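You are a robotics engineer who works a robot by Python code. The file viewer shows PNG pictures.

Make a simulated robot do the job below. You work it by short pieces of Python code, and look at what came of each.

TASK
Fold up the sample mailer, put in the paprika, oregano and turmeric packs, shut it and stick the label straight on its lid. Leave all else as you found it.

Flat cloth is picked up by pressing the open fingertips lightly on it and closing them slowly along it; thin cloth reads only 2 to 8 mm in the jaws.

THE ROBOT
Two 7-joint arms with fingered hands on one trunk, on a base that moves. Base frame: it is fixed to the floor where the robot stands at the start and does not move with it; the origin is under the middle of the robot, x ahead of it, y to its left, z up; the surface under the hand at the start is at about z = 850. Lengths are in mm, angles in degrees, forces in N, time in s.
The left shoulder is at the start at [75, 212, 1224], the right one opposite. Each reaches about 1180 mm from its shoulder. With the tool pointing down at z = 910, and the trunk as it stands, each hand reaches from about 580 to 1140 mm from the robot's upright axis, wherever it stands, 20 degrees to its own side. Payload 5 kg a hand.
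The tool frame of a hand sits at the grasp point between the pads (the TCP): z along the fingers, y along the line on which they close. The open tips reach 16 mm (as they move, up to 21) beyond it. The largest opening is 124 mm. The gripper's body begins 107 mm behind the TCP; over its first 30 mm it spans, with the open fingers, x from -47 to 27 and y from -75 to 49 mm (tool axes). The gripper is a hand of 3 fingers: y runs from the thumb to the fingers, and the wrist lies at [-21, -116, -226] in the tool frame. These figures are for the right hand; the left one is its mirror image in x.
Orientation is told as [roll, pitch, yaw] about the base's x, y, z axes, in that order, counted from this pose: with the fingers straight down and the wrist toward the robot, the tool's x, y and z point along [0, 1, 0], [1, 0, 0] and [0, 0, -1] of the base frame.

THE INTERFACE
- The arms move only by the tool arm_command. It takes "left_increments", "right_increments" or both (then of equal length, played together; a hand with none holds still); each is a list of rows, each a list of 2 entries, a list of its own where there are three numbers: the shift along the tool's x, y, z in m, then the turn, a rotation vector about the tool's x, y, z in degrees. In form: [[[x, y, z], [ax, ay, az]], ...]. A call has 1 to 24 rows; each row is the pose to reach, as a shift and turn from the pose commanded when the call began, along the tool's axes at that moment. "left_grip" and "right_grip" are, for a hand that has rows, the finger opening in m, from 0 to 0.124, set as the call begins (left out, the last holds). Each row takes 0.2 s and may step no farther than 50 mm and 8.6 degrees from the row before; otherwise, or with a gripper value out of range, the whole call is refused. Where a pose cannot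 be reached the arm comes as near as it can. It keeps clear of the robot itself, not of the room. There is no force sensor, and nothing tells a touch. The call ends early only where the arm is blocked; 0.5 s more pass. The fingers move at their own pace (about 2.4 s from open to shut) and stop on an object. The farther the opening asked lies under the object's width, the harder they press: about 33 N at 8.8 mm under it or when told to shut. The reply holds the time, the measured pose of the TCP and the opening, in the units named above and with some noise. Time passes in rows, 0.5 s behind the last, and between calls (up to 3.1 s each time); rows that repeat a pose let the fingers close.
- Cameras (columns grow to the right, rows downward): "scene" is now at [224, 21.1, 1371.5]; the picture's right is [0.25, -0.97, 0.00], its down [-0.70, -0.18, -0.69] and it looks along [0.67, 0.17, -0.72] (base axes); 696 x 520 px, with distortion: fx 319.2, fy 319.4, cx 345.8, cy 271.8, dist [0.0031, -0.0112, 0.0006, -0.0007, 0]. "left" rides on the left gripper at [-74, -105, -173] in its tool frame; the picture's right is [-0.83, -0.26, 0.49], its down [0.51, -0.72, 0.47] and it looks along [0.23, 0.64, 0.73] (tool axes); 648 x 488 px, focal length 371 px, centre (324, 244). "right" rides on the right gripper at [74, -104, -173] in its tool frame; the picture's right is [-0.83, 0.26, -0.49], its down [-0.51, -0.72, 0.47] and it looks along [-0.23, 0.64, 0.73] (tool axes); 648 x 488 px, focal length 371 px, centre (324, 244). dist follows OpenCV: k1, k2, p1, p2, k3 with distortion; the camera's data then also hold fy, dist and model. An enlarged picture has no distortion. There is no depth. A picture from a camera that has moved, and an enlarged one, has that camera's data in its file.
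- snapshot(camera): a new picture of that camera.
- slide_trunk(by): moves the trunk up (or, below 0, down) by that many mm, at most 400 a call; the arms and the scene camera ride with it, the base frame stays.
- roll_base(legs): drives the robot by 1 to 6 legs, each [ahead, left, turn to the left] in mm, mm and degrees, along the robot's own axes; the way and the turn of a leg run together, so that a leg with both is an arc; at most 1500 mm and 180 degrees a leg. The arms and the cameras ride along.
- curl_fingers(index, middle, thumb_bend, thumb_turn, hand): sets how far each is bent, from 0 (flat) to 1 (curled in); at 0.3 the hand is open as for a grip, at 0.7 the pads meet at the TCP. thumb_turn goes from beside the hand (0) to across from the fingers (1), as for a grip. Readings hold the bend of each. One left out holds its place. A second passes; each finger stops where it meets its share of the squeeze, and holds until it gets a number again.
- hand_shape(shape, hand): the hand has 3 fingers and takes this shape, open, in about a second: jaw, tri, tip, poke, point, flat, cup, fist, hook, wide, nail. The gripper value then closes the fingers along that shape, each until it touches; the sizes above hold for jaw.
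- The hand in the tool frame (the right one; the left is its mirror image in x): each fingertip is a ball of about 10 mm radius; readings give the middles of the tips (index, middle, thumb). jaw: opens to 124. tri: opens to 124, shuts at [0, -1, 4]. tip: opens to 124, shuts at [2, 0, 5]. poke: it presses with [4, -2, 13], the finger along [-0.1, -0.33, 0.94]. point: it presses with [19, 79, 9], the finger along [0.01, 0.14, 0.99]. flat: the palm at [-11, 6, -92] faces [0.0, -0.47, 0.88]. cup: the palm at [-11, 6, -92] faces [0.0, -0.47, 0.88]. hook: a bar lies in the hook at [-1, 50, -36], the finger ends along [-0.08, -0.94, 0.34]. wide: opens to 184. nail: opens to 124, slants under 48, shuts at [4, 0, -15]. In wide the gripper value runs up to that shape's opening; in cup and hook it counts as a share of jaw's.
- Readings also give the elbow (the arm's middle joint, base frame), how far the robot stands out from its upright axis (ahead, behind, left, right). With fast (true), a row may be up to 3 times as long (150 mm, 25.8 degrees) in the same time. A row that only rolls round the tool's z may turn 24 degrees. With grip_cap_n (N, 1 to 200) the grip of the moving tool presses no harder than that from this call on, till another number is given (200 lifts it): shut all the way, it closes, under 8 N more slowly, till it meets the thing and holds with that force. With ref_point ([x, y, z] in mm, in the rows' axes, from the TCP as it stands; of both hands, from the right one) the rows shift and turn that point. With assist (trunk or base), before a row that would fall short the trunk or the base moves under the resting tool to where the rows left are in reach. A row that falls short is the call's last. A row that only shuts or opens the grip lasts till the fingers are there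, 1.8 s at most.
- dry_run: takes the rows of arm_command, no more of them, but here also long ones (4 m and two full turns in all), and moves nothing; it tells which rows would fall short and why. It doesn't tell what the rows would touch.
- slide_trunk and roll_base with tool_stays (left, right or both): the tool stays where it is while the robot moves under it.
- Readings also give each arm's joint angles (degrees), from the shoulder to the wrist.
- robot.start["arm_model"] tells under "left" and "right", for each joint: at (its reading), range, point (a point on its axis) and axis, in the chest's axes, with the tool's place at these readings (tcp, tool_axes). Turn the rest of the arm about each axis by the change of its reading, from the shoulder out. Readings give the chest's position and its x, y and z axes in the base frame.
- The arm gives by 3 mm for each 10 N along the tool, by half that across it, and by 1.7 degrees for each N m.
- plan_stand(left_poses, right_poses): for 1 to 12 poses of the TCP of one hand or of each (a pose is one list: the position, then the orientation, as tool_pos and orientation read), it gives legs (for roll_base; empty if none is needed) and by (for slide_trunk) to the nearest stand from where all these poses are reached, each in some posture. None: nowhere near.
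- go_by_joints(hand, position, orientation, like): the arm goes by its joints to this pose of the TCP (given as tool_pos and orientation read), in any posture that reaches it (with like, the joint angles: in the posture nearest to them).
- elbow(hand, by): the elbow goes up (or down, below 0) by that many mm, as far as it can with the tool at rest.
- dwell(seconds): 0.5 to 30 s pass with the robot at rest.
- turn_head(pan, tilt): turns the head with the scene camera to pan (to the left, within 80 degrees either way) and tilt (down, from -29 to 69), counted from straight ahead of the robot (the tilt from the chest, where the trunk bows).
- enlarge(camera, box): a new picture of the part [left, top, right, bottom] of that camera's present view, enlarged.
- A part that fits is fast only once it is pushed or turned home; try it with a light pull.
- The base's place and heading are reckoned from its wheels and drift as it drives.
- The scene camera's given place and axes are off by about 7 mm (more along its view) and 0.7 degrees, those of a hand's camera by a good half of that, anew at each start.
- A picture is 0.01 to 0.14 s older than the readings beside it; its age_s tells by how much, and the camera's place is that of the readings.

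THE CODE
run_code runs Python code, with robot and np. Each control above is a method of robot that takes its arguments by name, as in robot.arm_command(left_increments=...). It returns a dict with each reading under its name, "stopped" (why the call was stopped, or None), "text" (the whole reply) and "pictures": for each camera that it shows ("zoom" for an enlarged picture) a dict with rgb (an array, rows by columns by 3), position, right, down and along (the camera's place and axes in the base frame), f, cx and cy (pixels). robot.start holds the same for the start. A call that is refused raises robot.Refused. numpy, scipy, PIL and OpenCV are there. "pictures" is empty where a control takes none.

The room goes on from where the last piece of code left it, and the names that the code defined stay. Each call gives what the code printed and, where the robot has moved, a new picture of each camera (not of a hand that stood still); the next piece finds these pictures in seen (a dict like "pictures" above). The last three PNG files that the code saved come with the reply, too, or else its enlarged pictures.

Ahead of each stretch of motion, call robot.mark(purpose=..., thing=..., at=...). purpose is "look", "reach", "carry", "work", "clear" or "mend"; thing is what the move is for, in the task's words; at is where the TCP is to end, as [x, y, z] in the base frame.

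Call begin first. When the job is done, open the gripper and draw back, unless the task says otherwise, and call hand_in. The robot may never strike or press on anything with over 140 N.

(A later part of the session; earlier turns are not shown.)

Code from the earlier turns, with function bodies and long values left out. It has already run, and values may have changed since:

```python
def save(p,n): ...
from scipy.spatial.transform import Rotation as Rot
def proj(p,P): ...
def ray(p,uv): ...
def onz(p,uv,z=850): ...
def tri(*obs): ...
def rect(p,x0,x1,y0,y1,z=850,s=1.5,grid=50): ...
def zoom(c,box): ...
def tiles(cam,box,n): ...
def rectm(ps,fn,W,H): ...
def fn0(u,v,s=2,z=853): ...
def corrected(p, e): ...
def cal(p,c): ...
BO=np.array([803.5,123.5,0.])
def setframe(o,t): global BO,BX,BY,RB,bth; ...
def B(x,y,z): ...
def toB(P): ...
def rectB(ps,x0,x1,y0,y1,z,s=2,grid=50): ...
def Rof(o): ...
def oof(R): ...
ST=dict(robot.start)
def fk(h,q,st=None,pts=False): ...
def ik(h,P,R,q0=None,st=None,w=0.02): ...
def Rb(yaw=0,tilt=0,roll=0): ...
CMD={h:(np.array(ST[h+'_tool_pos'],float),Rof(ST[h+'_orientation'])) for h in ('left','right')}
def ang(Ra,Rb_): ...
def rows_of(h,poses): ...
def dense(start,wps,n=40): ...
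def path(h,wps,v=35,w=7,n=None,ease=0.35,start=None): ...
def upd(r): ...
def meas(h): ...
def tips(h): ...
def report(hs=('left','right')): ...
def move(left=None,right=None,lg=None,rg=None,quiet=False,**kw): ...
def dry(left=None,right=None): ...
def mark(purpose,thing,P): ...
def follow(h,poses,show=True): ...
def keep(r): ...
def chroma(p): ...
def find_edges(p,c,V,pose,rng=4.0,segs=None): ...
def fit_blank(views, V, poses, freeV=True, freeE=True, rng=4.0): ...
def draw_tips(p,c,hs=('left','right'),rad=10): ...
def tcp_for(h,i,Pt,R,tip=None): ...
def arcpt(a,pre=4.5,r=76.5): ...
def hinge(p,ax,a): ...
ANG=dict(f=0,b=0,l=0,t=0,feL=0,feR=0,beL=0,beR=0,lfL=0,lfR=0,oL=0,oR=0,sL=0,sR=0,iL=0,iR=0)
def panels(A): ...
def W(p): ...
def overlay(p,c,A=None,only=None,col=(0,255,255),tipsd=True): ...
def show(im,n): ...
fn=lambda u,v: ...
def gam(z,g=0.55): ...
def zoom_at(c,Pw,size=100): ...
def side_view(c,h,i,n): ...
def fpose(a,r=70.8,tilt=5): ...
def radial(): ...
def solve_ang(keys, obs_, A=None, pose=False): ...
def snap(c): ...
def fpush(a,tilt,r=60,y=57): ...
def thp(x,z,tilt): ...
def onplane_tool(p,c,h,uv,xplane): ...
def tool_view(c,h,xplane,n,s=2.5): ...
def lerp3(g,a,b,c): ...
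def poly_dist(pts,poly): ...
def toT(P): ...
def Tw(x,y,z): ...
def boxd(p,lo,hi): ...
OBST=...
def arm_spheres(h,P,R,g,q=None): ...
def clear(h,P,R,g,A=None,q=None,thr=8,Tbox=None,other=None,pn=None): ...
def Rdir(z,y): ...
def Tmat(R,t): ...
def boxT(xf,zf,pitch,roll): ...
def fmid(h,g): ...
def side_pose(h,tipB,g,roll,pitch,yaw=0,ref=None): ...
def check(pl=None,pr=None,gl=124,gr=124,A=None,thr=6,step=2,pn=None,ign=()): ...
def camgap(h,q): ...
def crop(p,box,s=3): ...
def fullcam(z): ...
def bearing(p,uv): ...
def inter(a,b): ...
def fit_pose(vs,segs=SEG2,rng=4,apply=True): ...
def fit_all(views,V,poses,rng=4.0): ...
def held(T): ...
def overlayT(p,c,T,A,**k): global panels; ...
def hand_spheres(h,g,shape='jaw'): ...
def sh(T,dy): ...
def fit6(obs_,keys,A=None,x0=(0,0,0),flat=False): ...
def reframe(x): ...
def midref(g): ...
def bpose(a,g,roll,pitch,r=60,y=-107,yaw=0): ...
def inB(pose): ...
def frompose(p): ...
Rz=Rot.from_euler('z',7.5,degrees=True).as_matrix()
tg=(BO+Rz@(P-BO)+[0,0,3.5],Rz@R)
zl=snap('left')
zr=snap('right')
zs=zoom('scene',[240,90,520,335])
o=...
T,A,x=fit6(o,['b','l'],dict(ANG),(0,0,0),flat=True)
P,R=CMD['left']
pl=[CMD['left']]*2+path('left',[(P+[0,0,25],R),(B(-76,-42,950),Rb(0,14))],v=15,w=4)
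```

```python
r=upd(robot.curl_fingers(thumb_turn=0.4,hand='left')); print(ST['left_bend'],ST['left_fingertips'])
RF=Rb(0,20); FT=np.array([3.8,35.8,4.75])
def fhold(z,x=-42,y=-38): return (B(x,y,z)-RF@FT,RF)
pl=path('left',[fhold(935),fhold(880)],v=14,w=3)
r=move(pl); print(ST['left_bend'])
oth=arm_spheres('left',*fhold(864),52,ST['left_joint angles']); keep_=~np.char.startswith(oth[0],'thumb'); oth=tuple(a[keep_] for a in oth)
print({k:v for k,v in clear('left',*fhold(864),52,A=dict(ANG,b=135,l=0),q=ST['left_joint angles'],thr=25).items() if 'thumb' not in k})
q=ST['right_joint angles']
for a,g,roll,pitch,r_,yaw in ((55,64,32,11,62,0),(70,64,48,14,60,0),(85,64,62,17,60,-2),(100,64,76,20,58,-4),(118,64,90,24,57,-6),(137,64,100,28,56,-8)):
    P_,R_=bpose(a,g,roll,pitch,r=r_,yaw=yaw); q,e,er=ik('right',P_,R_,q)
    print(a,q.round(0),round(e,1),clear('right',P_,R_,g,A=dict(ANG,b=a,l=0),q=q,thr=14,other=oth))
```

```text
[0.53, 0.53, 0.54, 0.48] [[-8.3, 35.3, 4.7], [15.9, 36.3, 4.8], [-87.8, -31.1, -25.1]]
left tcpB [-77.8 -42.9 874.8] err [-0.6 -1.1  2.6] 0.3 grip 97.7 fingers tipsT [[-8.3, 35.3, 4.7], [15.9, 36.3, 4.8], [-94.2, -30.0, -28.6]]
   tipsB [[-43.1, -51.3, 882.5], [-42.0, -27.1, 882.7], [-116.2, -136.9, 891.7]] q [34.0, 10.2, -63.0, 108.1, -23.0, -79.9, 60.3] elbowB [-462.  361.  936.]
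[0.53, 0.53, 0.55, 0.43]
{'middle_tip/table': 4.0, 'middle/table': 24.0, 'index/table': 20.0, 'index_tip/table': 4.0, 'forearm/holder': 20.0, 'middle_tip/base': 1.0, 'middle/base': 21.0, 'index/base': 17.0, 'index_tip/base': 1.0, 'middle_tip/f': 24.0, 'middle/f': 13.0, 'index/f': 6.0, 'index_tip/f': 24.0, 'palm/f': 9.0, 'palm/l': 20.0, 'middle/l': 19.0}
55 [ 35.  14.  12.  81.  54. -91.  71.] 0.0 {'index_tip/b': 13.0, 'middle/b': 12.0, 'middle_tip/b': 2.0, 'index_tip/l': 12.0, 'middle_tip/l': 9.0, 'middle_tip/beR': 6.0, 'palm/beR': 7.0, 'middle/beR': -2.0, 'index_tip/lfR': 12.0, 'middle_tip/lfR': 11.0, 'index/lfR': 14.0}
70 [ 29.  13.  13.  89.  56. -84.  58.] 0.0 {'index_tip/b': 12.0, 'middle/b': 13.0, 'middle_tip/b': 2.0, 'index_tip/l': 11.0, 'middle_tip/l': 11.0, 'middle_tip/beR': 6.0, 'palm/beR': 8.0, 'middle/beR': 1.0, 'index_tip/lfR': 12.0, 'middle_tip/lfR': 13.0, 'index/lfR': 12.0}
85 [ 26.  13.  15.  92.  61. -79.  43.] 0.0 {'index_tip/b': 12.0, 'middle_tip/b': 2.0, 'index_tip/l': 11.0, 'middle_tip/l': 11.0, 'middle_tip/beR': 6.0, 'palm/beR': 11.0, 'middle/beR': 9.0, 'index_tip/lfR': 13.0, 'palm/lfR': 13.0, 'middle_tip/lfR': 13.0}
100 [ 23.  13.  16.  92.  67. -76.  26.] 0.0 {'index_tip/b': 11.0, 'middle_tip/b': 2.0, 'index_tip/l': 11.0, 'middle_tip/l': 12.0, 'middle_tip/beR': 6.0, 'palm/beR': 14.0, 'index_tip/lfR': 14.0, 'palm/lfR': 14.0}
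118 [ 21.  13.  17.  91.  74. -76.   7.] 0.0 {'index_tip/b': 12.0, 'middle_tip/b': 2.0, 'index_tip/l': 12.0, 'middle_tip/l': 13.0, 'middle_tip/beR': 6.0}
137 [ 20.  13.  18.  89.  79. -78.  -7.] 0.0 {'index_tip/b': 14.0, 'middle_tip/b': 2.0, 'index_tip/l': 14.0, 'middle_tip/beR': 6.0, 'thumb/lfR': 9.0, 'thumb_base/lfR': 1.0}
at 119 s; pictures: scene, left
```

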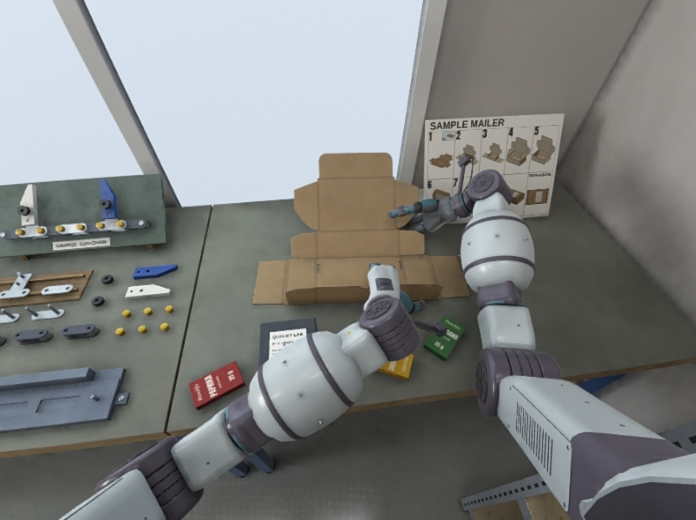

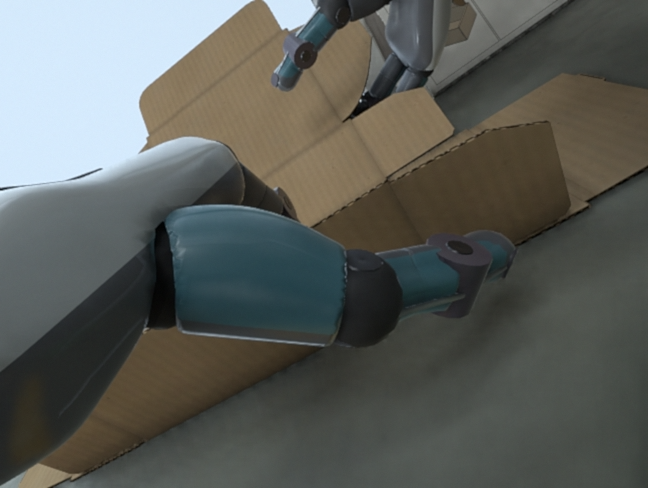

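```python
OBST['label']=((-336,149,920),(-220,227,926))
mark('work','sample mailer back wall',bpose(105,64,80,21,r=58,yaw=-5)[0])
r=upd(robot.elbow(hand='left',by=45)); report(('left',))
pl=path('left',[fhold(856.5)],v=7)
wps=[bpose(a,64,ro,pi_,r=r_,yaw=yw) for a,ro,pi_,r_,yw in ((45,24,9,65,0),(55,32,11,62,0),(70,48,14,60,0),(85,62,17,60,-2),(105,80,21,58,-5))]
pr=[CMD['right']]*4+path('right',wps,v=8,w=4.5)
r=move(pl,pr)
zl=snap('left'); zr=snap('right'); zs=zoom('scene',[240,90,520,335]); A=dict(ANG,b=105,l=0)
show(overlay(zl,'left',A),'a'); show(overlay(zs,'scene',A),'b'); show(overlay(zr,'right',A),'c')
```

```text
left tcpB [-78.3 -41.7 873.7] err [-1.   0.1  1.5] 0.3 grip 97.7 fingers tipsT [[-8.3, 35.3, 4.7], [15.9, 36.3, 4.8], [-94.2, -30.0, -28.6]]
   tipsB [[-43.6, -50.1, 881.4], [-42.5, -25.9, 881.6], [-116.7, -135.7, 890.6]] q [44.1, 14.1, -73.7, 108.1, -17.2, -83.9, 71.1] elbowB [-403.  396.  979.]
left tcpB [-79.8 -41.9 855. ] err [-2.5 -0.1  6.3] 0.8 grip 97.7 fingers tipsT [[-8.3, 35.3, 4.7], [16.4, 36.0, 4.4], [-94.2, -29.3, -29.3]]
   tipsB [[-45.1, -50.2, 863.1], [-44.5, -25.5, 863.7], [-117.7, -136.1, 872.0]] q [43.4, 14.3, -74.8, 106.5, -19.1, -82.2, 72.7] elbowB [-408.  395.  975.]
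right tcpB [  34.2 -105.9  933.4] err [-0.8  0.7  0.1] 0.3 grip 63.2 jaw tipsT [[9.2, 42.0, 4.8], [-15.3, 40.8, 5.3], [-0.5, -41.8, 3.4]]
   tipsB [[76.6, -97.1, 933.5], [72.0, -105.6, 911.0], [-7.4, -103.8, 938.3]] q [22.2, 13.3, 16.0, 91.9, 70.0, -75.3, 20.1] elbowB [-487. -240.  920.]
at 125 s; pictures: scene, right, left, a.png, b.png, c.png
```

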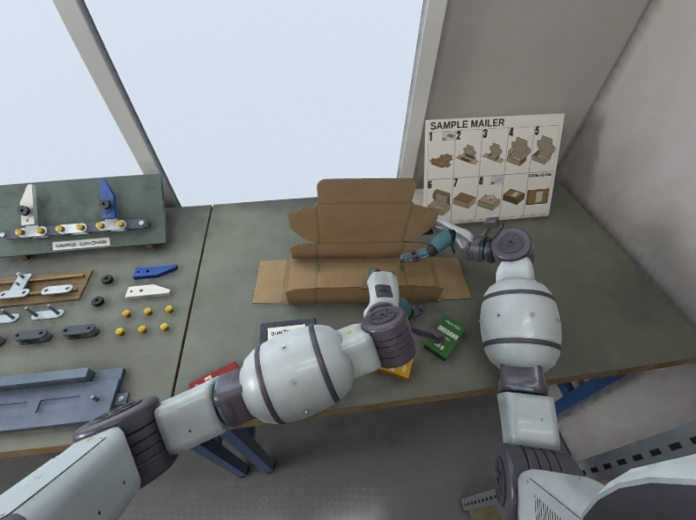

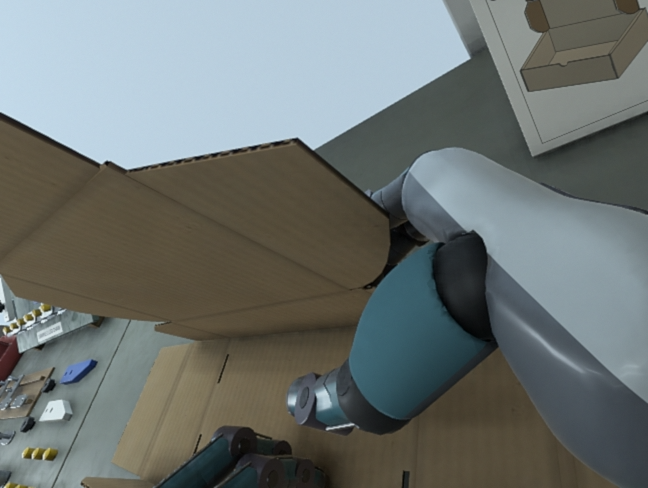

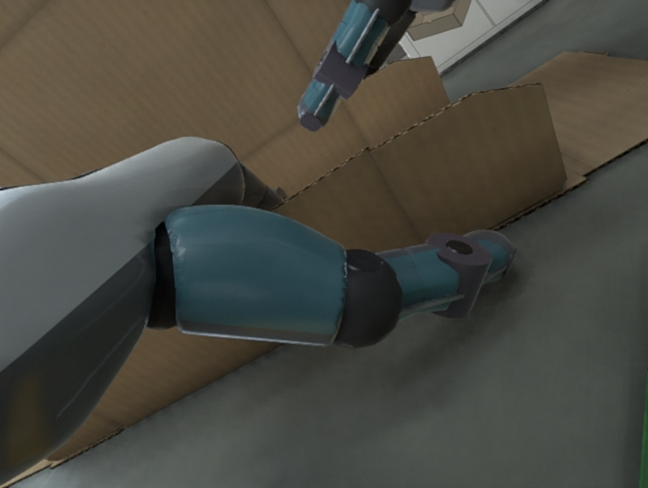

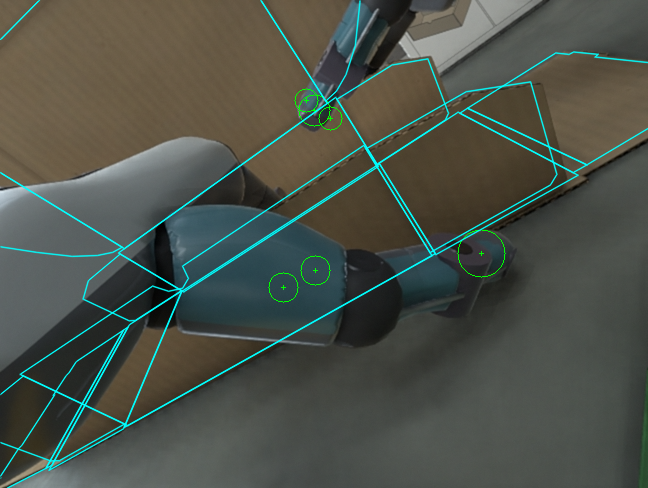

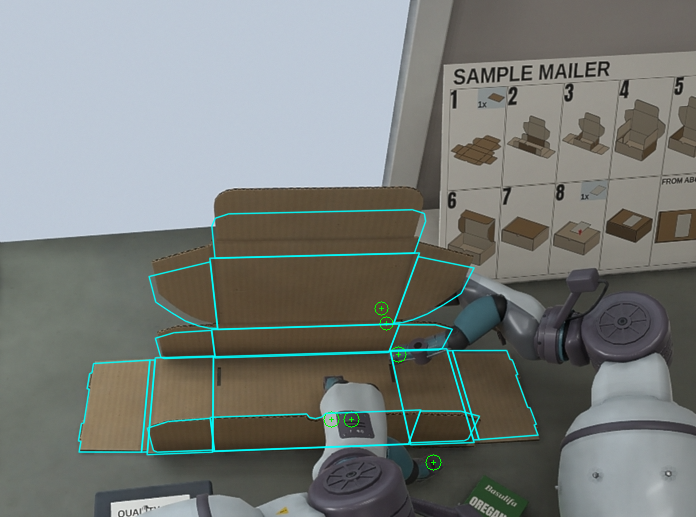

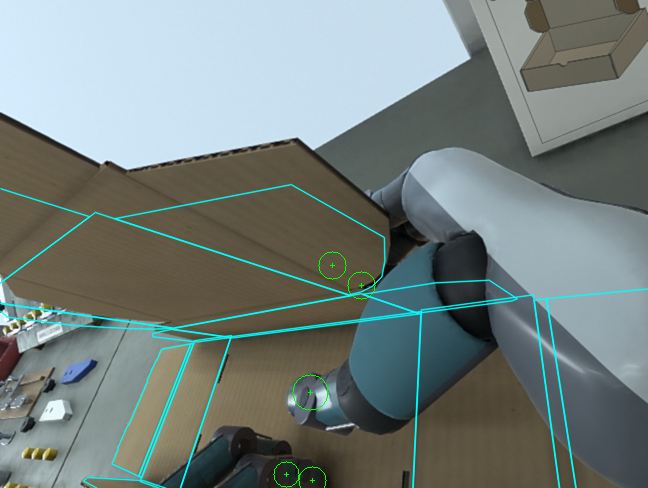

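```python
o=[(zs,'scene',*k) for k in (('l',2,(211,241)),('l',1,(419,239)),('iL',1,(79,452)),('iL',10,(92,364)),('iR',1,(539,440)),('lfL',6,(150,261)),('b',3,(214,359)))]
o+=[(zr,'right',*k) for k in (('l',1,(105,163)),('lfR',6,(297,141)),('b',2,(154,327)))]
o+=[(zl,'left',*k) for k in (('oR',1,(587,179)),('beR',3,(432,57)))]
T,A,x=fit6(o,['b','l'],dict(ANG,b=100),(0,0,0),flat=True)
wps=[bpose(a,64,ro,pi_,r=r_,yaw=yw) for a,ro,pi_,r_,yw in ((122,92,25,57,-6),(139,103,27,56,-9))]
pr=path('right',wps,v=7,w=4)
mark('work','sample mailer back wall',pr[-1][0])
r=move(right=pr); report(('left',))
zl=snap('left'); zr=snap('right'); zs=zoom('scene',[240,150,520,360]); A=dict(ANG,b=134,l=0)
show(overlay(zl,'left',A),'a'); show(overlay(zs,'scene',A),'b'); show(overlay(zr,'right',A),'c')
```

```text
{'x': -4.6, 'y': -1.1, 'yaw': -0.6, 'z': 0.0, 'roll': -0.0, 'pitch': -0.0, 'b': 102.0, 'l': -5.1} res [0.0, 2.0, 1.0, 2.0, 1.0, 1.0, 2.0, 4.0, 2.0, 15.0, 1.0, 2.0]
right tcpB [  -2.2 -114.1  905.7] err [-1.3  1.2  1.2] 1.0 grip 63.9 jaw tipsT [[9.2, 42.0, 4.8], [-16.3, 43.7, 5.9], [-0.5, -41.8, 3.4]]
   tipsB [[34.1, -95.8, 920.6], [43.3, -104.6, 898.4], [-42.0, -121.6, 894.7]] q [20.5, 13.9, 17.4, 87.0, 83.6, -77.6, -12.7] elbowB [-502. -248.  920.]
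left tcpB [-79.9 -42.  855. ] err [-2.6 -0.2  6.3] 0.9 grip 97.7 fingers tipsT [[-8.3, 35.3, 4.7], [16.4, 36.0, 4.4], [-94.2, -29.3, -29.3]]
   tipsB [[-45.2, -50.3, 863.2], [-44.7, -25.6, 863.7], [-117.8, -136.1, 871.9]] q [43.4, 14.2, -74.8, 106.4, -19.1, -82.2, 72.7] elbowB [-408.  395.  975.]
at 127 s; pictures: scene, right, a.png, b.png, c.png
```

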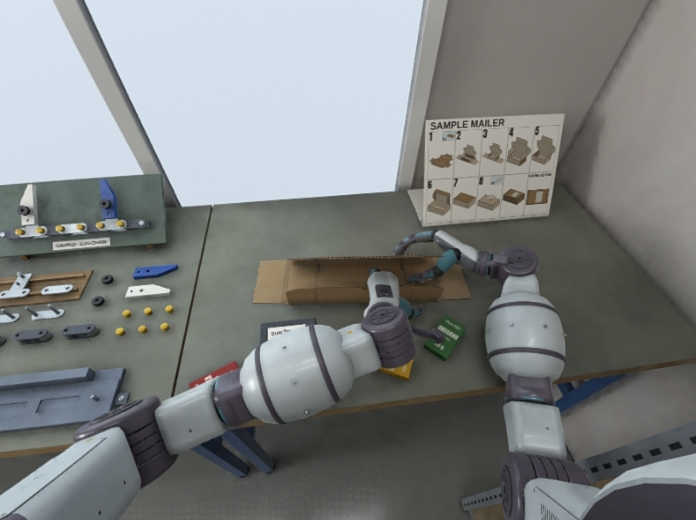

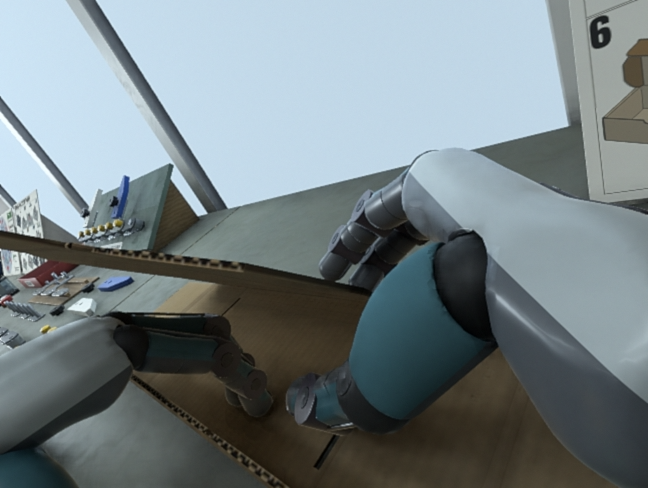

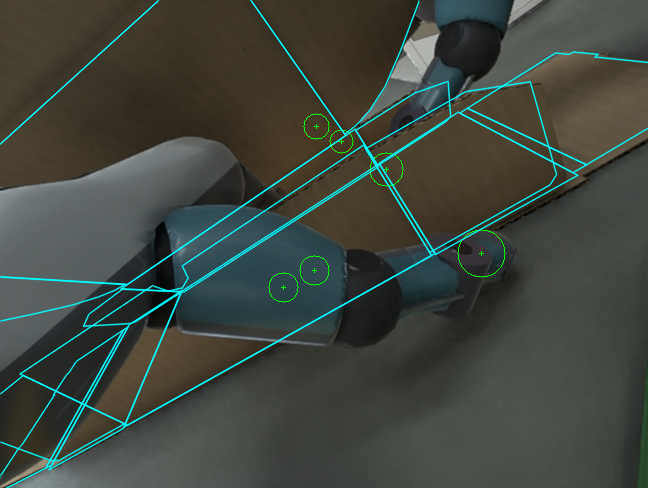

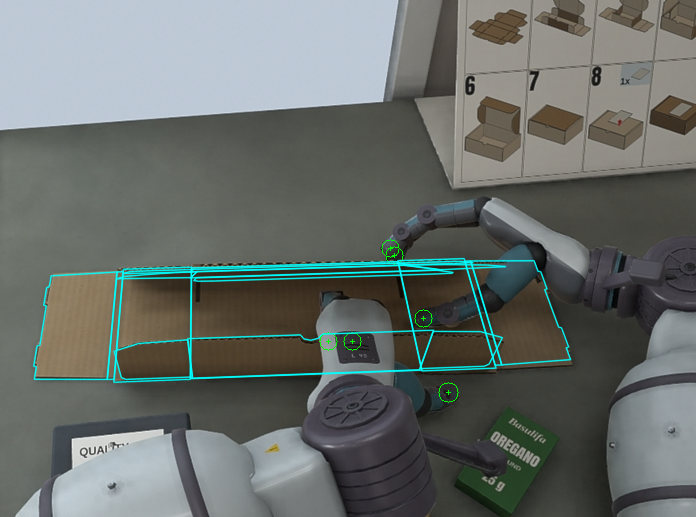

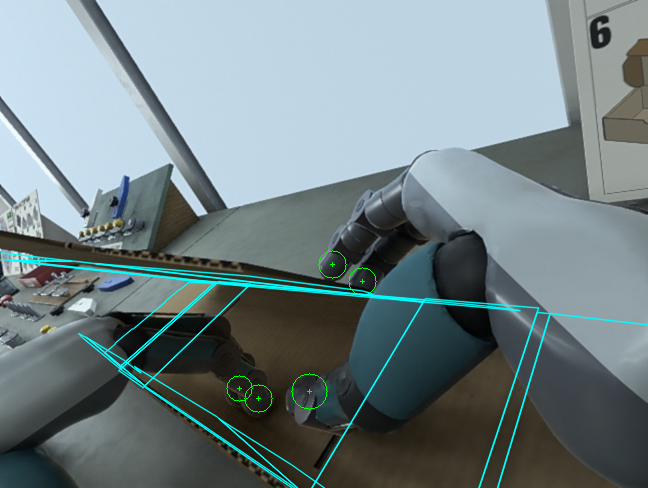

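```python
reframe(x)
wps=[bpose(a,64,ro,pi_,r=r_,yaw=yw,y=y) for a,ro,pi_,r_,yw,y in ((120,93,26,57,-6,-106),(100,84,25,58,-4,-106),(78,78,25,58,-2,-110),(70,80,28,56,0,-160),(70,85,35,56,0,-222))]
pr=path('right',wps,v=14,w=5)
check(None,pr[8:],gr=64,A=dict(ANG,b=87,l=-2),thr=8)
mark('clear','sample mailer back wall',pr[-1][0])
r=move(right=pr)
zl=snap('left'); zr=snap('right'); zs=zoom('scene',[240,120,520,330]); A=dict(ANG,b=87,l=-2)
show(overlay(zl,'left',A),'a'); show(overlay(zs,'scene',A),'b'); show(overlay(zr,'right',A),'c')
```

```text
n 9 {}
   right [24.0, 19.0, 20.0, 88.0, 64.0, -76.0, 11.0] elbow [-465. -289.  938.]
right tcpB [  65.7 -216.6  917.6] err [-1.6 -1.9 -0.7] 0.4 grip 63.0 jaw tipsT [[9.2, 42.0, 4.8], [-15.8, 41.0, 5.9], [-0.5, -41.8, 3.4]]
   tipsB [[108.3, -209.5, 919.6], [105.2, -222.8, 898.6], [24.0, -212.0, 918.0]] q [23.5, 20.5, 18.2, 88.3, 66.1, -73.5, 11.9] elbowB [-472. -302.  939.]
at 131 s; pictures: scene, right, a.png, b.png, c.png
```

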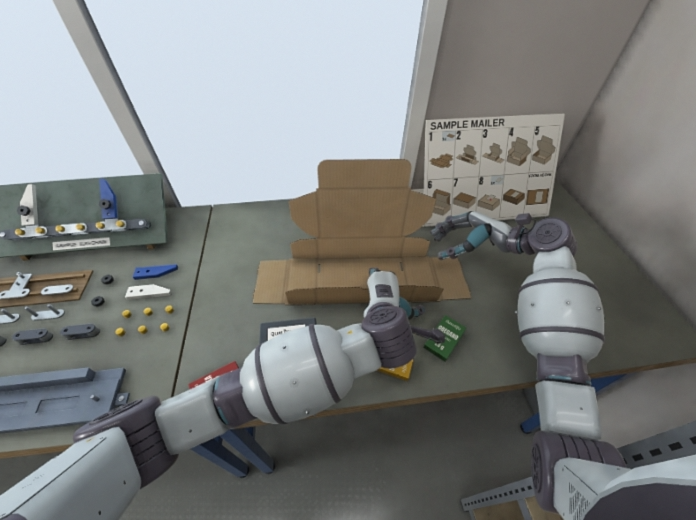

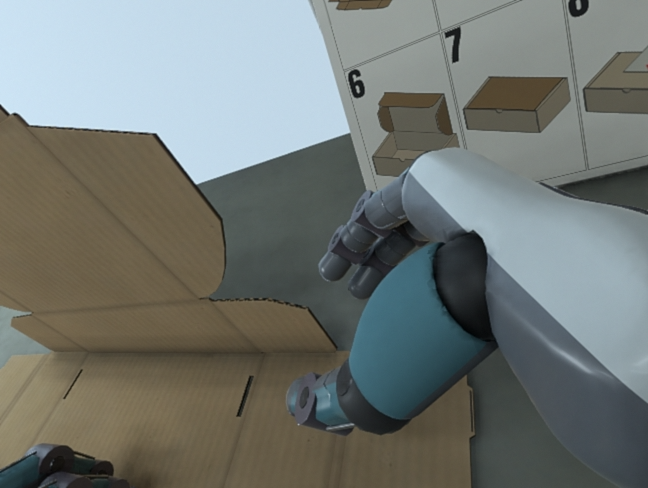

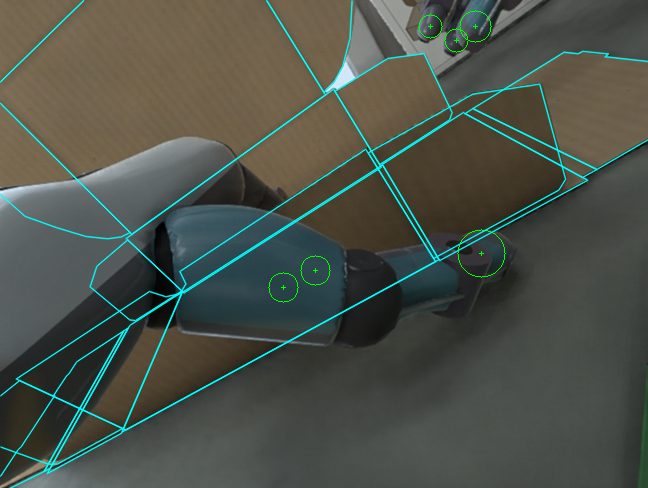

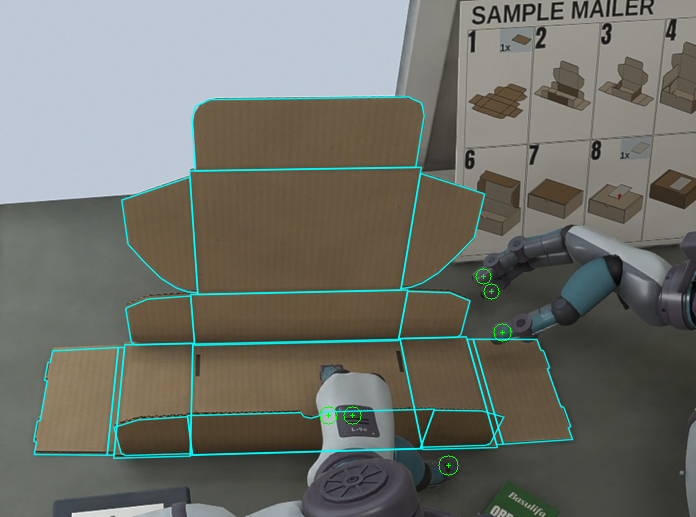

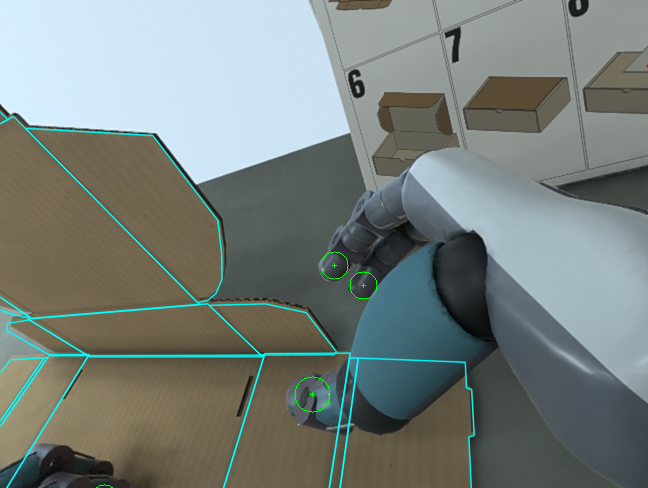

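```python
reframe([1.5,0,0]); ANG.update(b=86.5,l=-2,f=86)
RHL=Rb(-90,-1.5)
def lhold(z,x=-5,y=75): return (B(x,y,z),RHL)
P,R=CMD['left']
pl1=path('left',[(P+[0,0,50]+BX*3,R),(B(-70,-35,955),Rb(-5,14))],v=35)
pl2=path('left',[(B(-25,40,965),Rb(-55,4)),lhold(950),lhold(885)],start=pl1[-1],w=7)
def epose(h,y,pitch=45,yaw=0,z=896,x=0): return side_pose(h,(x,y,z),0,90,pitch,yaw,ref=np.array([0,0,4.]))
pr=path('right',[epose('right',-222,45,-4,z=905,x=10)],n=len(pl2))
check(pl1+pl2,[CMD['right']]*len(pl1)+pr,gl=60,gr=124,thr=25,ign=('/table','/base','/iR','/oR','/sR'))
check(None,path('right',[epose('right',-165,45,-4),epose('right',-95,45,-4)],start=pr[-1]),gr=50,thr=30,ign=('/table','/base','/iR','/oR','/sR'),A=dict(ANG,feR=130,beR=130))
```

```text
n 21 {'L:forearm/holder': (23.0, 0), 'L:forearm/label': (17.0, 0), 'L:palm/f': (24.0, 0), 'L:thumb_tip/f': (11.0, 8), 'L:index/f': (19.0, 0), 'R:forearm/rack': (-17.0, 20), 'R:index_tip/beR': (10.0, 20), 'L:thumb_tip/oL': (19.0, 20)}
   left [65.0, 24.0, -67.0, 84.0, 83.0, -67.0, -48.0] elbow [-309.  485. 1115.]
   right [18.0, 24.0, 18.0, 96.0, 66.0, -76.0, 5.0] elbow [-514. -329.  938.]
n 5 {'R:forearm/rack': (-8.0, 0), 'R:index/lfR': (18.0, 4), 'R:thumb/f': (25.0, 4), 'R:thumb_tip/f': (26.0, 4), 'R:index_tip/b': (26.0, 4), 'R:middle/b': (9.0, 4), 'R:middle_tip/b': (17.0, 4), 'R:index/b': (18.0, 4), 'R:middle/l': (20.0, 4), 'R:index/l': (18.0, 4), 'R:thumb/feR': (14.0, 4), 'R:thumb_tip/feR': (2.0, 4), 'R:index_tip/beR': (-5.0, 4), 'R:middle/beR': (5.0, 4), 'R:middle_tip/beR': (6.0, 4), 'R:index/beR': (-3.0, 4), 'R:middle/lfR': (16.0, 4), 'R:thumb_tip/OTHER': (19.0, 4)}
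   right [17.0, 16.0, 10.0, 103.0, 56.0, -72.0, 13.0] elbow [-526. -266.  913.]
at 131 s; pictures: none, as the robot has not moved
```

```python
mark('clear','sample mailer base',pl1[-1][0])
r=move(left=pl1)
mark('reach','sample mailer base',B(-70,40,955))
r=upd(robot.roll_base(legs=[[0,75,0]],tool_stays='right')); print(r['stopped'],ST['robot x, y, heading'],ST['stands out'])
for h in CMD: CMD[h]=meas(h)
report()
zl=snap('left'); zr=snap('right'); zs=zoom('scene',[270,120,550,330])
show(overlay(zl,'left'),'a'); show(overlay(zs,'scene'),'b'); show(overlay(zr,'right'),'c')
```

```text
left tcpB [-71.9 -36.9 956.8] err [-1.9 -1.9  1.8] 0.4 grip 97.8 fingers tipsT [[-8.3, 35.3, 4.7], [16.8, 35.7, 4.2], [-94.2, -29.3, -29.3]]
   tipsB [[-37.4, -48.3, 961.0], [-34.9, -23.3, 961.5], [-115.8, -127.4, 978.1]] q [50.2, 14.7, -68.5, 114.6, -1.8, -89.1, 62.0] elbowB [-364.  405. 1012.]
None [70.0, 137.8, 15.9] [774.0, 260.0, 381.0, 680.0]
left tcpB [-79.6  39.3 955.8] err [0. 0. 0.] 0.0 grip 97.8 fingers tipsT [[-8.3, 35.3, 4.7], [16.8, 35.7, 4.2], [-94.2, -29.3, -29.3]]
   tipsB [[-45.1, 27.9, 959.9], [-42.6, 52.9, 960.5], [-123.4, -51.4, 977.2]] q [50.1, 14.7, -68.6, 114.6, -1.8, -89.1, 62.1] elbowB [-372.  477. 1013.]
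right tcpB [  65.2 -213.3  915.7] err [0. 0. 0.] 0.0 grip 63.0 jaw tipsT [[9.2, 42.0, 4.8], [-15.8, 41.0, 5.9], [-0.5, -41.8, 3.4]]
   tipsB [[107.8, -206.2, 917.6], [104.7, -219.5, 896.6], [23.5, -208.8, 916.2]] q [25.6, 25.1, 20.9, 80.6, 70.9, -75.6, 6.4] elbowB [-464. -261.  962.]
at 135 s; pictures: scene, left, a.png, b.png, c.png
```

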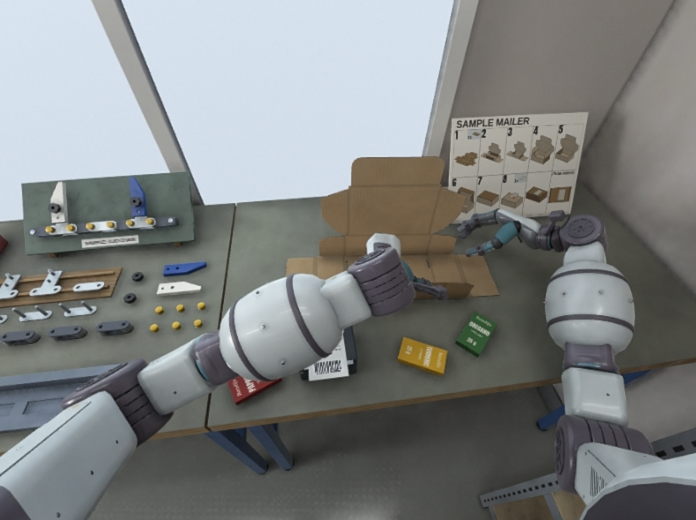

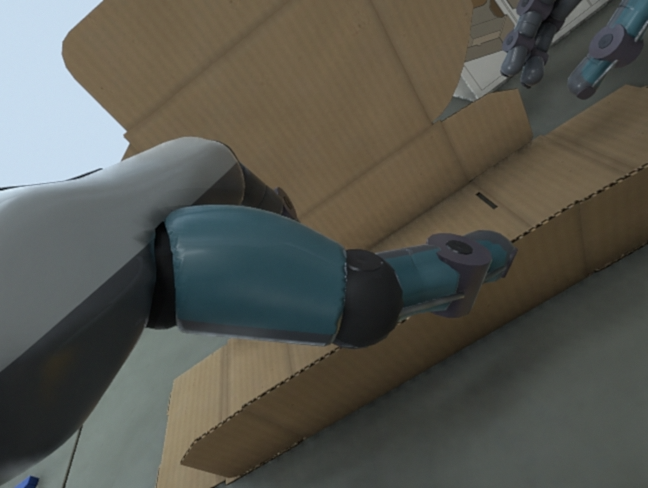

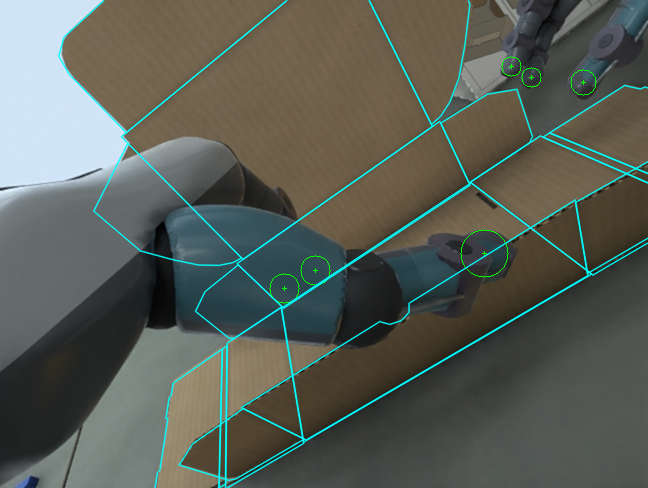

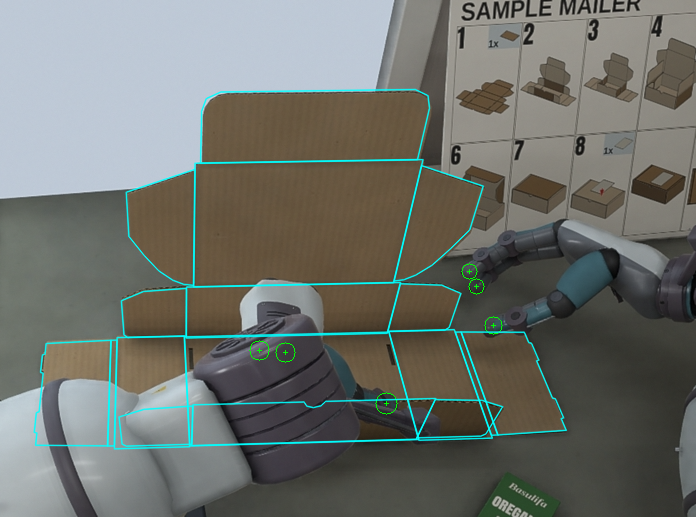

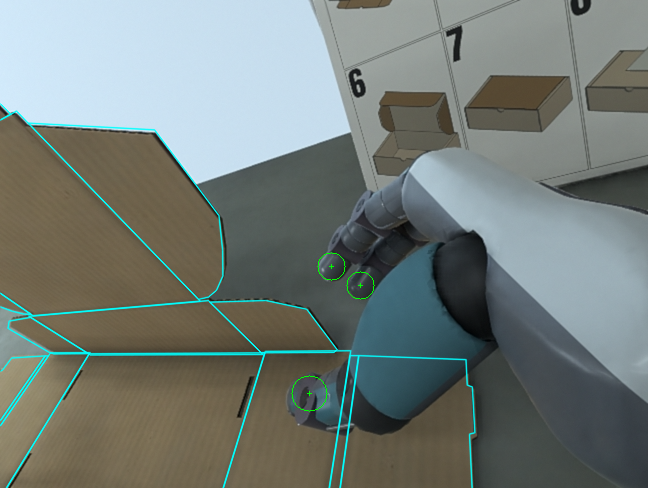

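```python
pl=path('left',[(B(-30,60,962),Rb(-50,5)),lhold(945)],w=7)
pr=path('right',[epose('right',-222,45,-6,z=902,x=5)],n=len(pl))
check(pl,pr,gl=60,gr=124,thr=25,ign=('/table','/base','/iR','/oR','/sR'))
mark('reach','sample mailer ears',pr[-1][0])
r=move(pl,pr,lg=60,rg=124)
r=upd(robot.hand_shape(shape='wide',hand='right')); report(); print(ST['left_bend'])
```

```text
n 15 {'L:thumb_tip/f': (11.0, 4), 'R:index_tip/beR': (7.0, 12), 'R:forearm/rack': (14.0, 14), 'R:index/beR': (22.0, 12), 'R:middle_tip/beR': (24.0, 12)}
   left [69.0, 18.0, -68.0, 83.0, 82.0, -69.0, -41.0] elbow [-280.  513. 1139.]
   right [20.0, 28.0, 21.0, 87.0, 72.0, -79.0, -3.0] elbow [-508. -287.  960.]
left tcpB [ -4.7  76.  943.6] err [ 0.3  1.  -1.4] 0.2 grip 59.6 jaw tipsT [[-7.9, 38.7, 5.4], [16.3, 40.3, 4.6], [-0.1, -40.7, 4.3]]
   tipsB [[-12.7, 37.5, 937.3], [11.5, 35.8, 938.1], [-4.7, 116.8, 940.2]] q [72.0, 18.6, -71.5, 82.9, 85.0, -66.5, -41.0] elbowB [-270.  520. 1156.]
right tcpB [   5.8 -224.5  906.9] err [0.5 0.3 2.1] 0.6 grip 117.7 jaw tipsT [[8.6, 70.6, 4.4], [-16.2, 70.8, 5.2], [0.1, -72.8, 1.9]]
   tipsB [[75.2, -208.6, 910.1], [77.1, -225.4, 892.0], [-66.8, -230.0, 905.4]] q [19.4, 28.1, 20.9, 87.8, 72.2, -78.4, -2.3] elbowB [-506. -287.  960.]
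left tcpB [ -4.9  75.8 943.3] err [ 0.1  0.8 -1.7] 0.2 grip 59.6 jaw tipsT [[-7.9, 38.7, 5.4], [16.3, 40.3, 4.6], [-0.1, -40.7, 4.3]]
   tipsB [[-12.8, 37.3, 937.0], [11.3, 35.6, 937.8], [-4.8, 116.6, 939.9]] q [72.0, 18.6, -71.5, 82.9, 85.0, -66.4, -41.0] elbowB [-270.  520. 1156.]
right tcpB [   5.8 -224.6  906.9] err [0.5 0.2 2.1] 0.6 grip 182.2 wide tipsT [[9.1, 101.4, -18.6], [-14.6, 100.0, -17.8], [-0.5, -101.9, -17.9]]
   tipsB [[107.3, -221.7, 926.8], [107.5, -237.9, 909.5], [-94.5, -247.2, 918.8]] q [19.4, 28.1, 20.9, 87.7, 72.2, -78.4, -2.3] elbowB [-506. -287.  960.]
[0.51, 0.5, 0.52, 1.0]
at 140 s; pictures: scene, right, left
```

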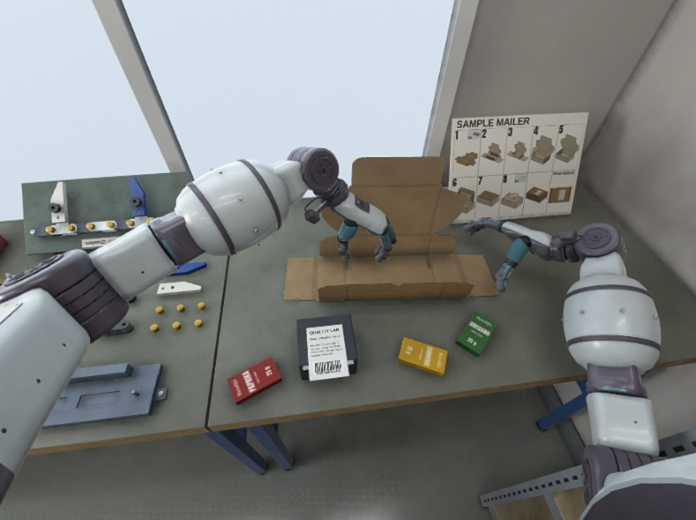

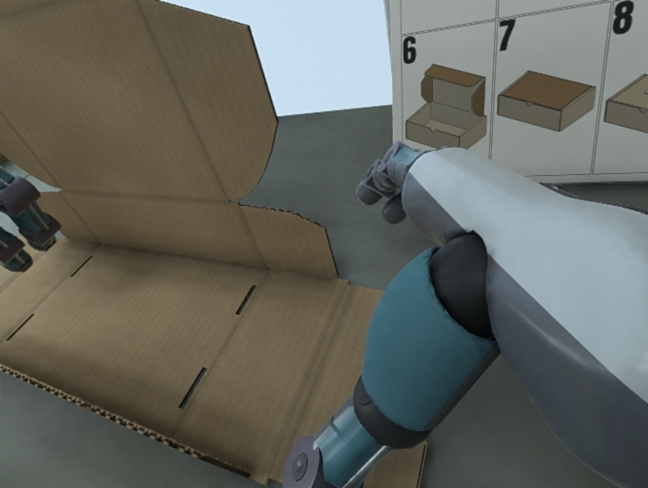

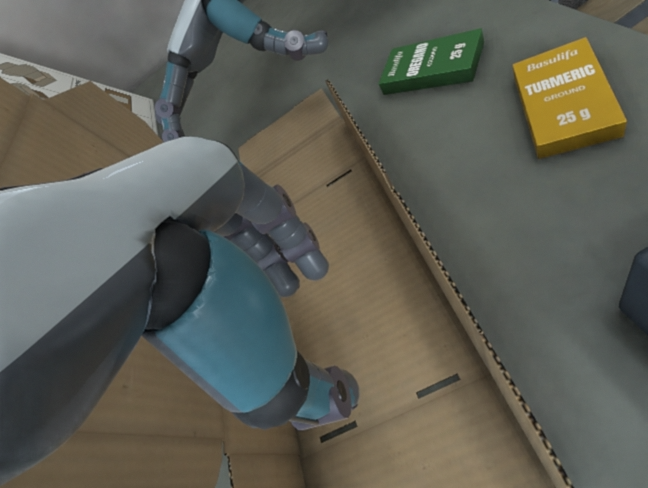

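```python
pl=path('left',[lhold(880),lhold(862.5)],v=16)
pr=path('right',[epose('right',-160,42,0,z=890,x=0)],n=len(pl))
check(pl,pr,gl=60,gr=124,thr=25,ign=('/table','/base','/iR','/oR','/sR'))
mark('work','sample mailer ears',pr[-1][0])
r=move(pl,pr)
show(overlay(snap('right'),'right'),'a'); show(overlay(snap('left'),'left'),'b')
```

```text
n 7 {'R:forearm/rack': (17.0, 0), 'R:thumb_tip/feR': (-5.0, 6), 'R:index_tip/beR': (-6.0, 2), 'R:middle_tip/beR': (-9.0, 6), 'R:index/beR': (-3.0, 4), 'R:middle/beR': (-10.0, 6), 'L:thumb_tip/oL': (-2.0, 6), 'R:thumb/feR': (-5.0, 6), 'R:thumb_base/feR': (24.0, 6)}
   left [67.0, 17.0, -73.0, 78.0, 83.0, -62.0, -46.0] elbow [-287.  507. 1121.]
   right [16.0, 22.0, 20.0, 95.0, 67.0, -73.0, 5.0] elbow [-537. -244.  932.]
left tcpB [ -4.   74.2 869.4] err [ 1.  -0.8  6.9] 0.9 grip 58.7 jaw tipsT [[-8.7, 38.0, 4.1], [16.1, 39.4, 3.7], [-0.1, -40.7, 4.3]]
   tipsB [[-12.8, 36.2, 864.9], [12.0, 34.8, 865.3], [-4.0, 114.9, 865.5]] q [67.4, 17.3, -73.1, 77.6, 84.0, -61.7, -46.5] elbowB [-290.  507. 1121.]
right tcpB [  -1.  -164.   898.2] err [-1.  -1.   5.5] 0.7 grip 183.5 wide tipsT [[8.8, 100.7, -19.1], [-14.6, 101.8, -18.8], [-0.7, -104.6, -20.0]]
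   tipsB [[99.8, -171.4, 917.0], [101.0, -186.7, 899.3], [-105.4, -180.3, 911.6]] q [15.9, 22.6, 19.8, 94.2, 67.5, -73.4, 5.2] elbowB [-534. -248.  936.]
at 142 s; pictures: scene, right, left, a.png, b.png
```

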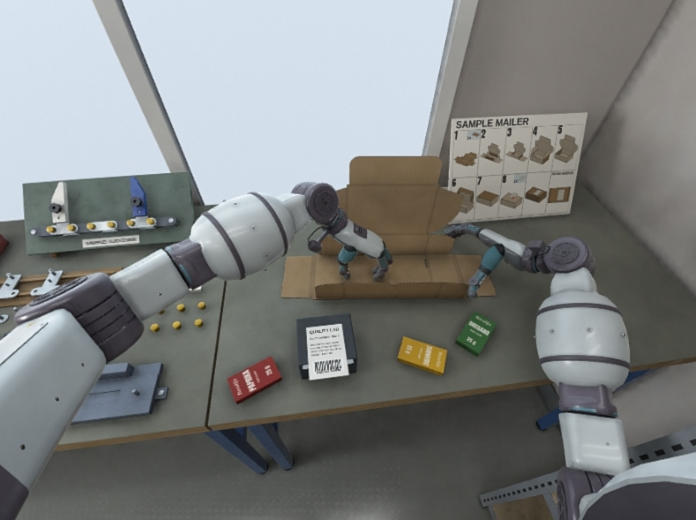

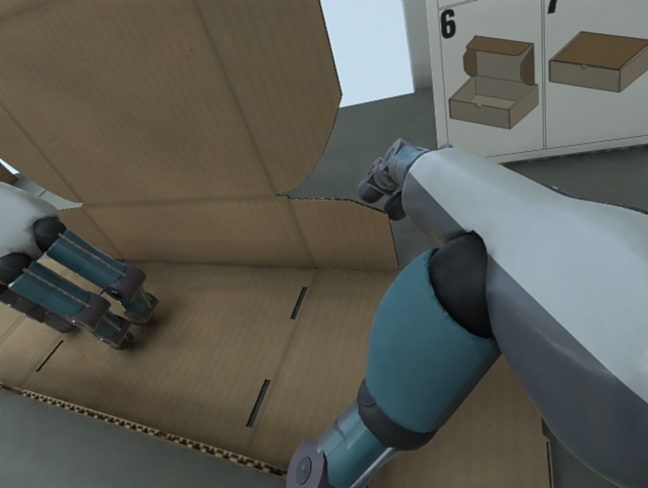

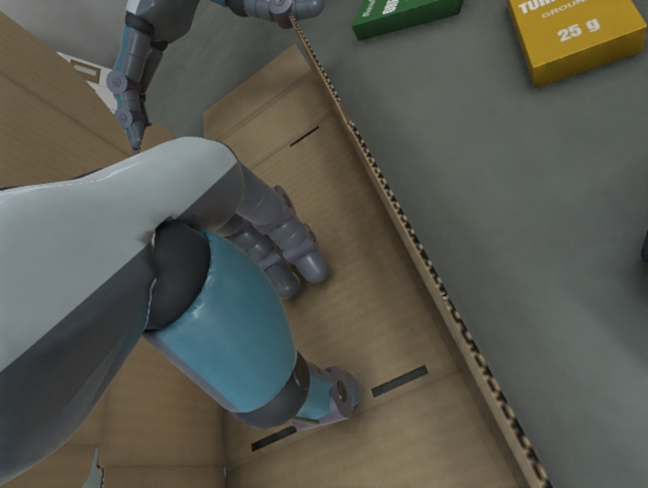

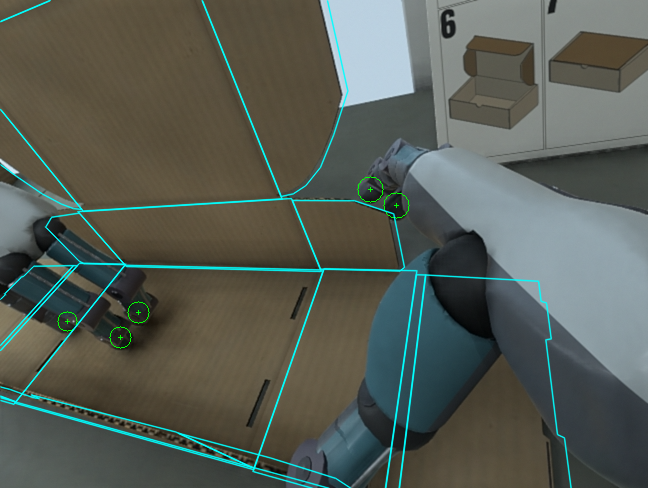

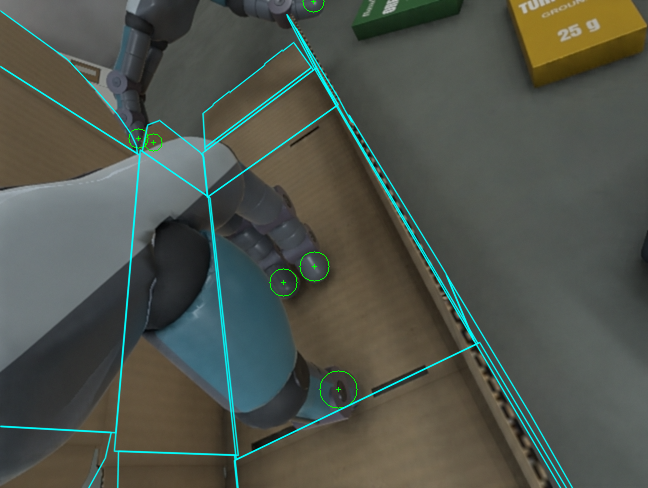

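```python
save(gam(zoom('scene',[420,215,540,310]),.75),'a.png'); save(gam(zoom('left',[180,0,380,150]),.75),'b.png'); save(gam(zoom('right',[220,340,420,488]),.7),'c.png')
```

```text
at 142 s; pictures: a.png, b.png, c.png
```

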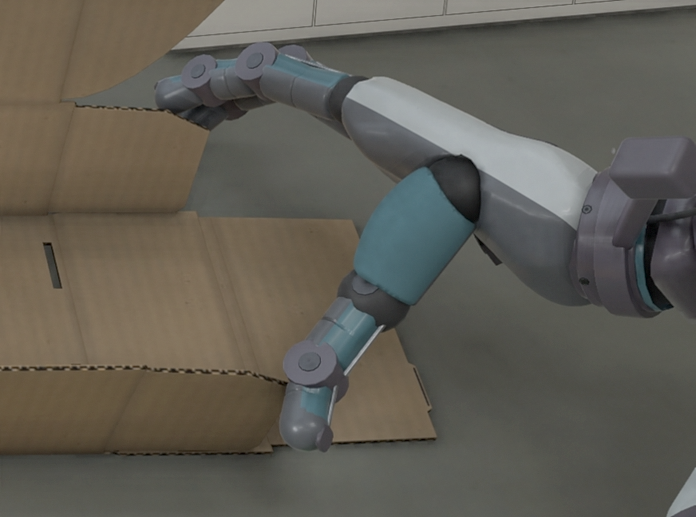

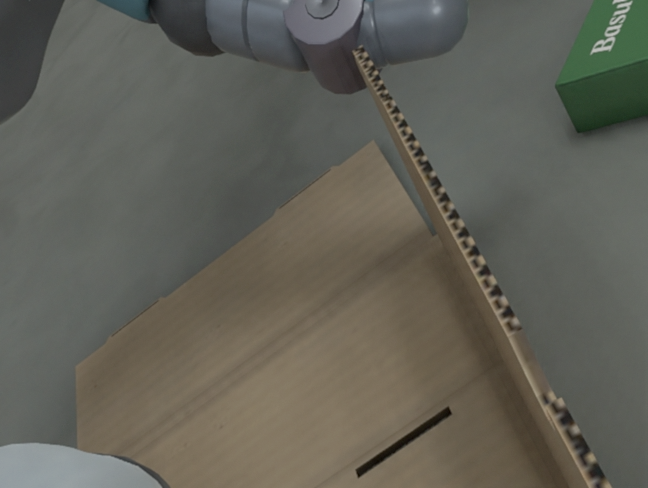

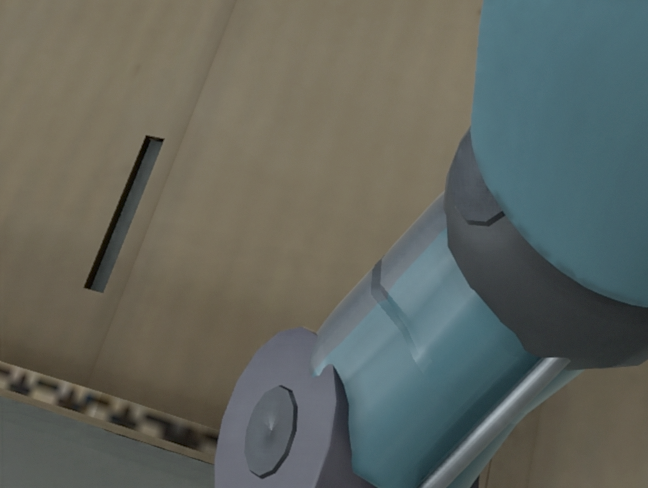

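```python
reframe([0,6,0])
pr=path('right',[epose('right',-174,42,0,z=890,x=-12),epose('right',-172,42,0,z=888,x=-29)],n=3)
r=move(right=pr,quiet=True)
pr=path('right',[epose('right',-163,42,0,z=888,x=-29)],n=5)
r=move(right=pr,rg=124)
save(gam(zoom('scene',[400,215,540,320]),.75),'a.png'); show(overlay(snap('left'),'left'),'b')
```

```text
right tcpB [ -27.8 -166.6  894.5] err [ 1.2 -0.6  3.8] 0.3 grip 169.2 wide tipsT [[7.8, 90.9, -11.8], [-15.8, 87.8, -7.9], [0.7, -77.5, -2.0]]
   tipsB [[63.1, -170.4, 908.5], [60.0, -183.3, 888.3], [-105.3, -167.4, 896.1]] q [12.4, 21.3, 21.6, 98.5, 67.2, -73.2, 5.8] elbowB [-564. -247.  926.]
at 146 s; pictures: scene, right, a.png, b.png
```

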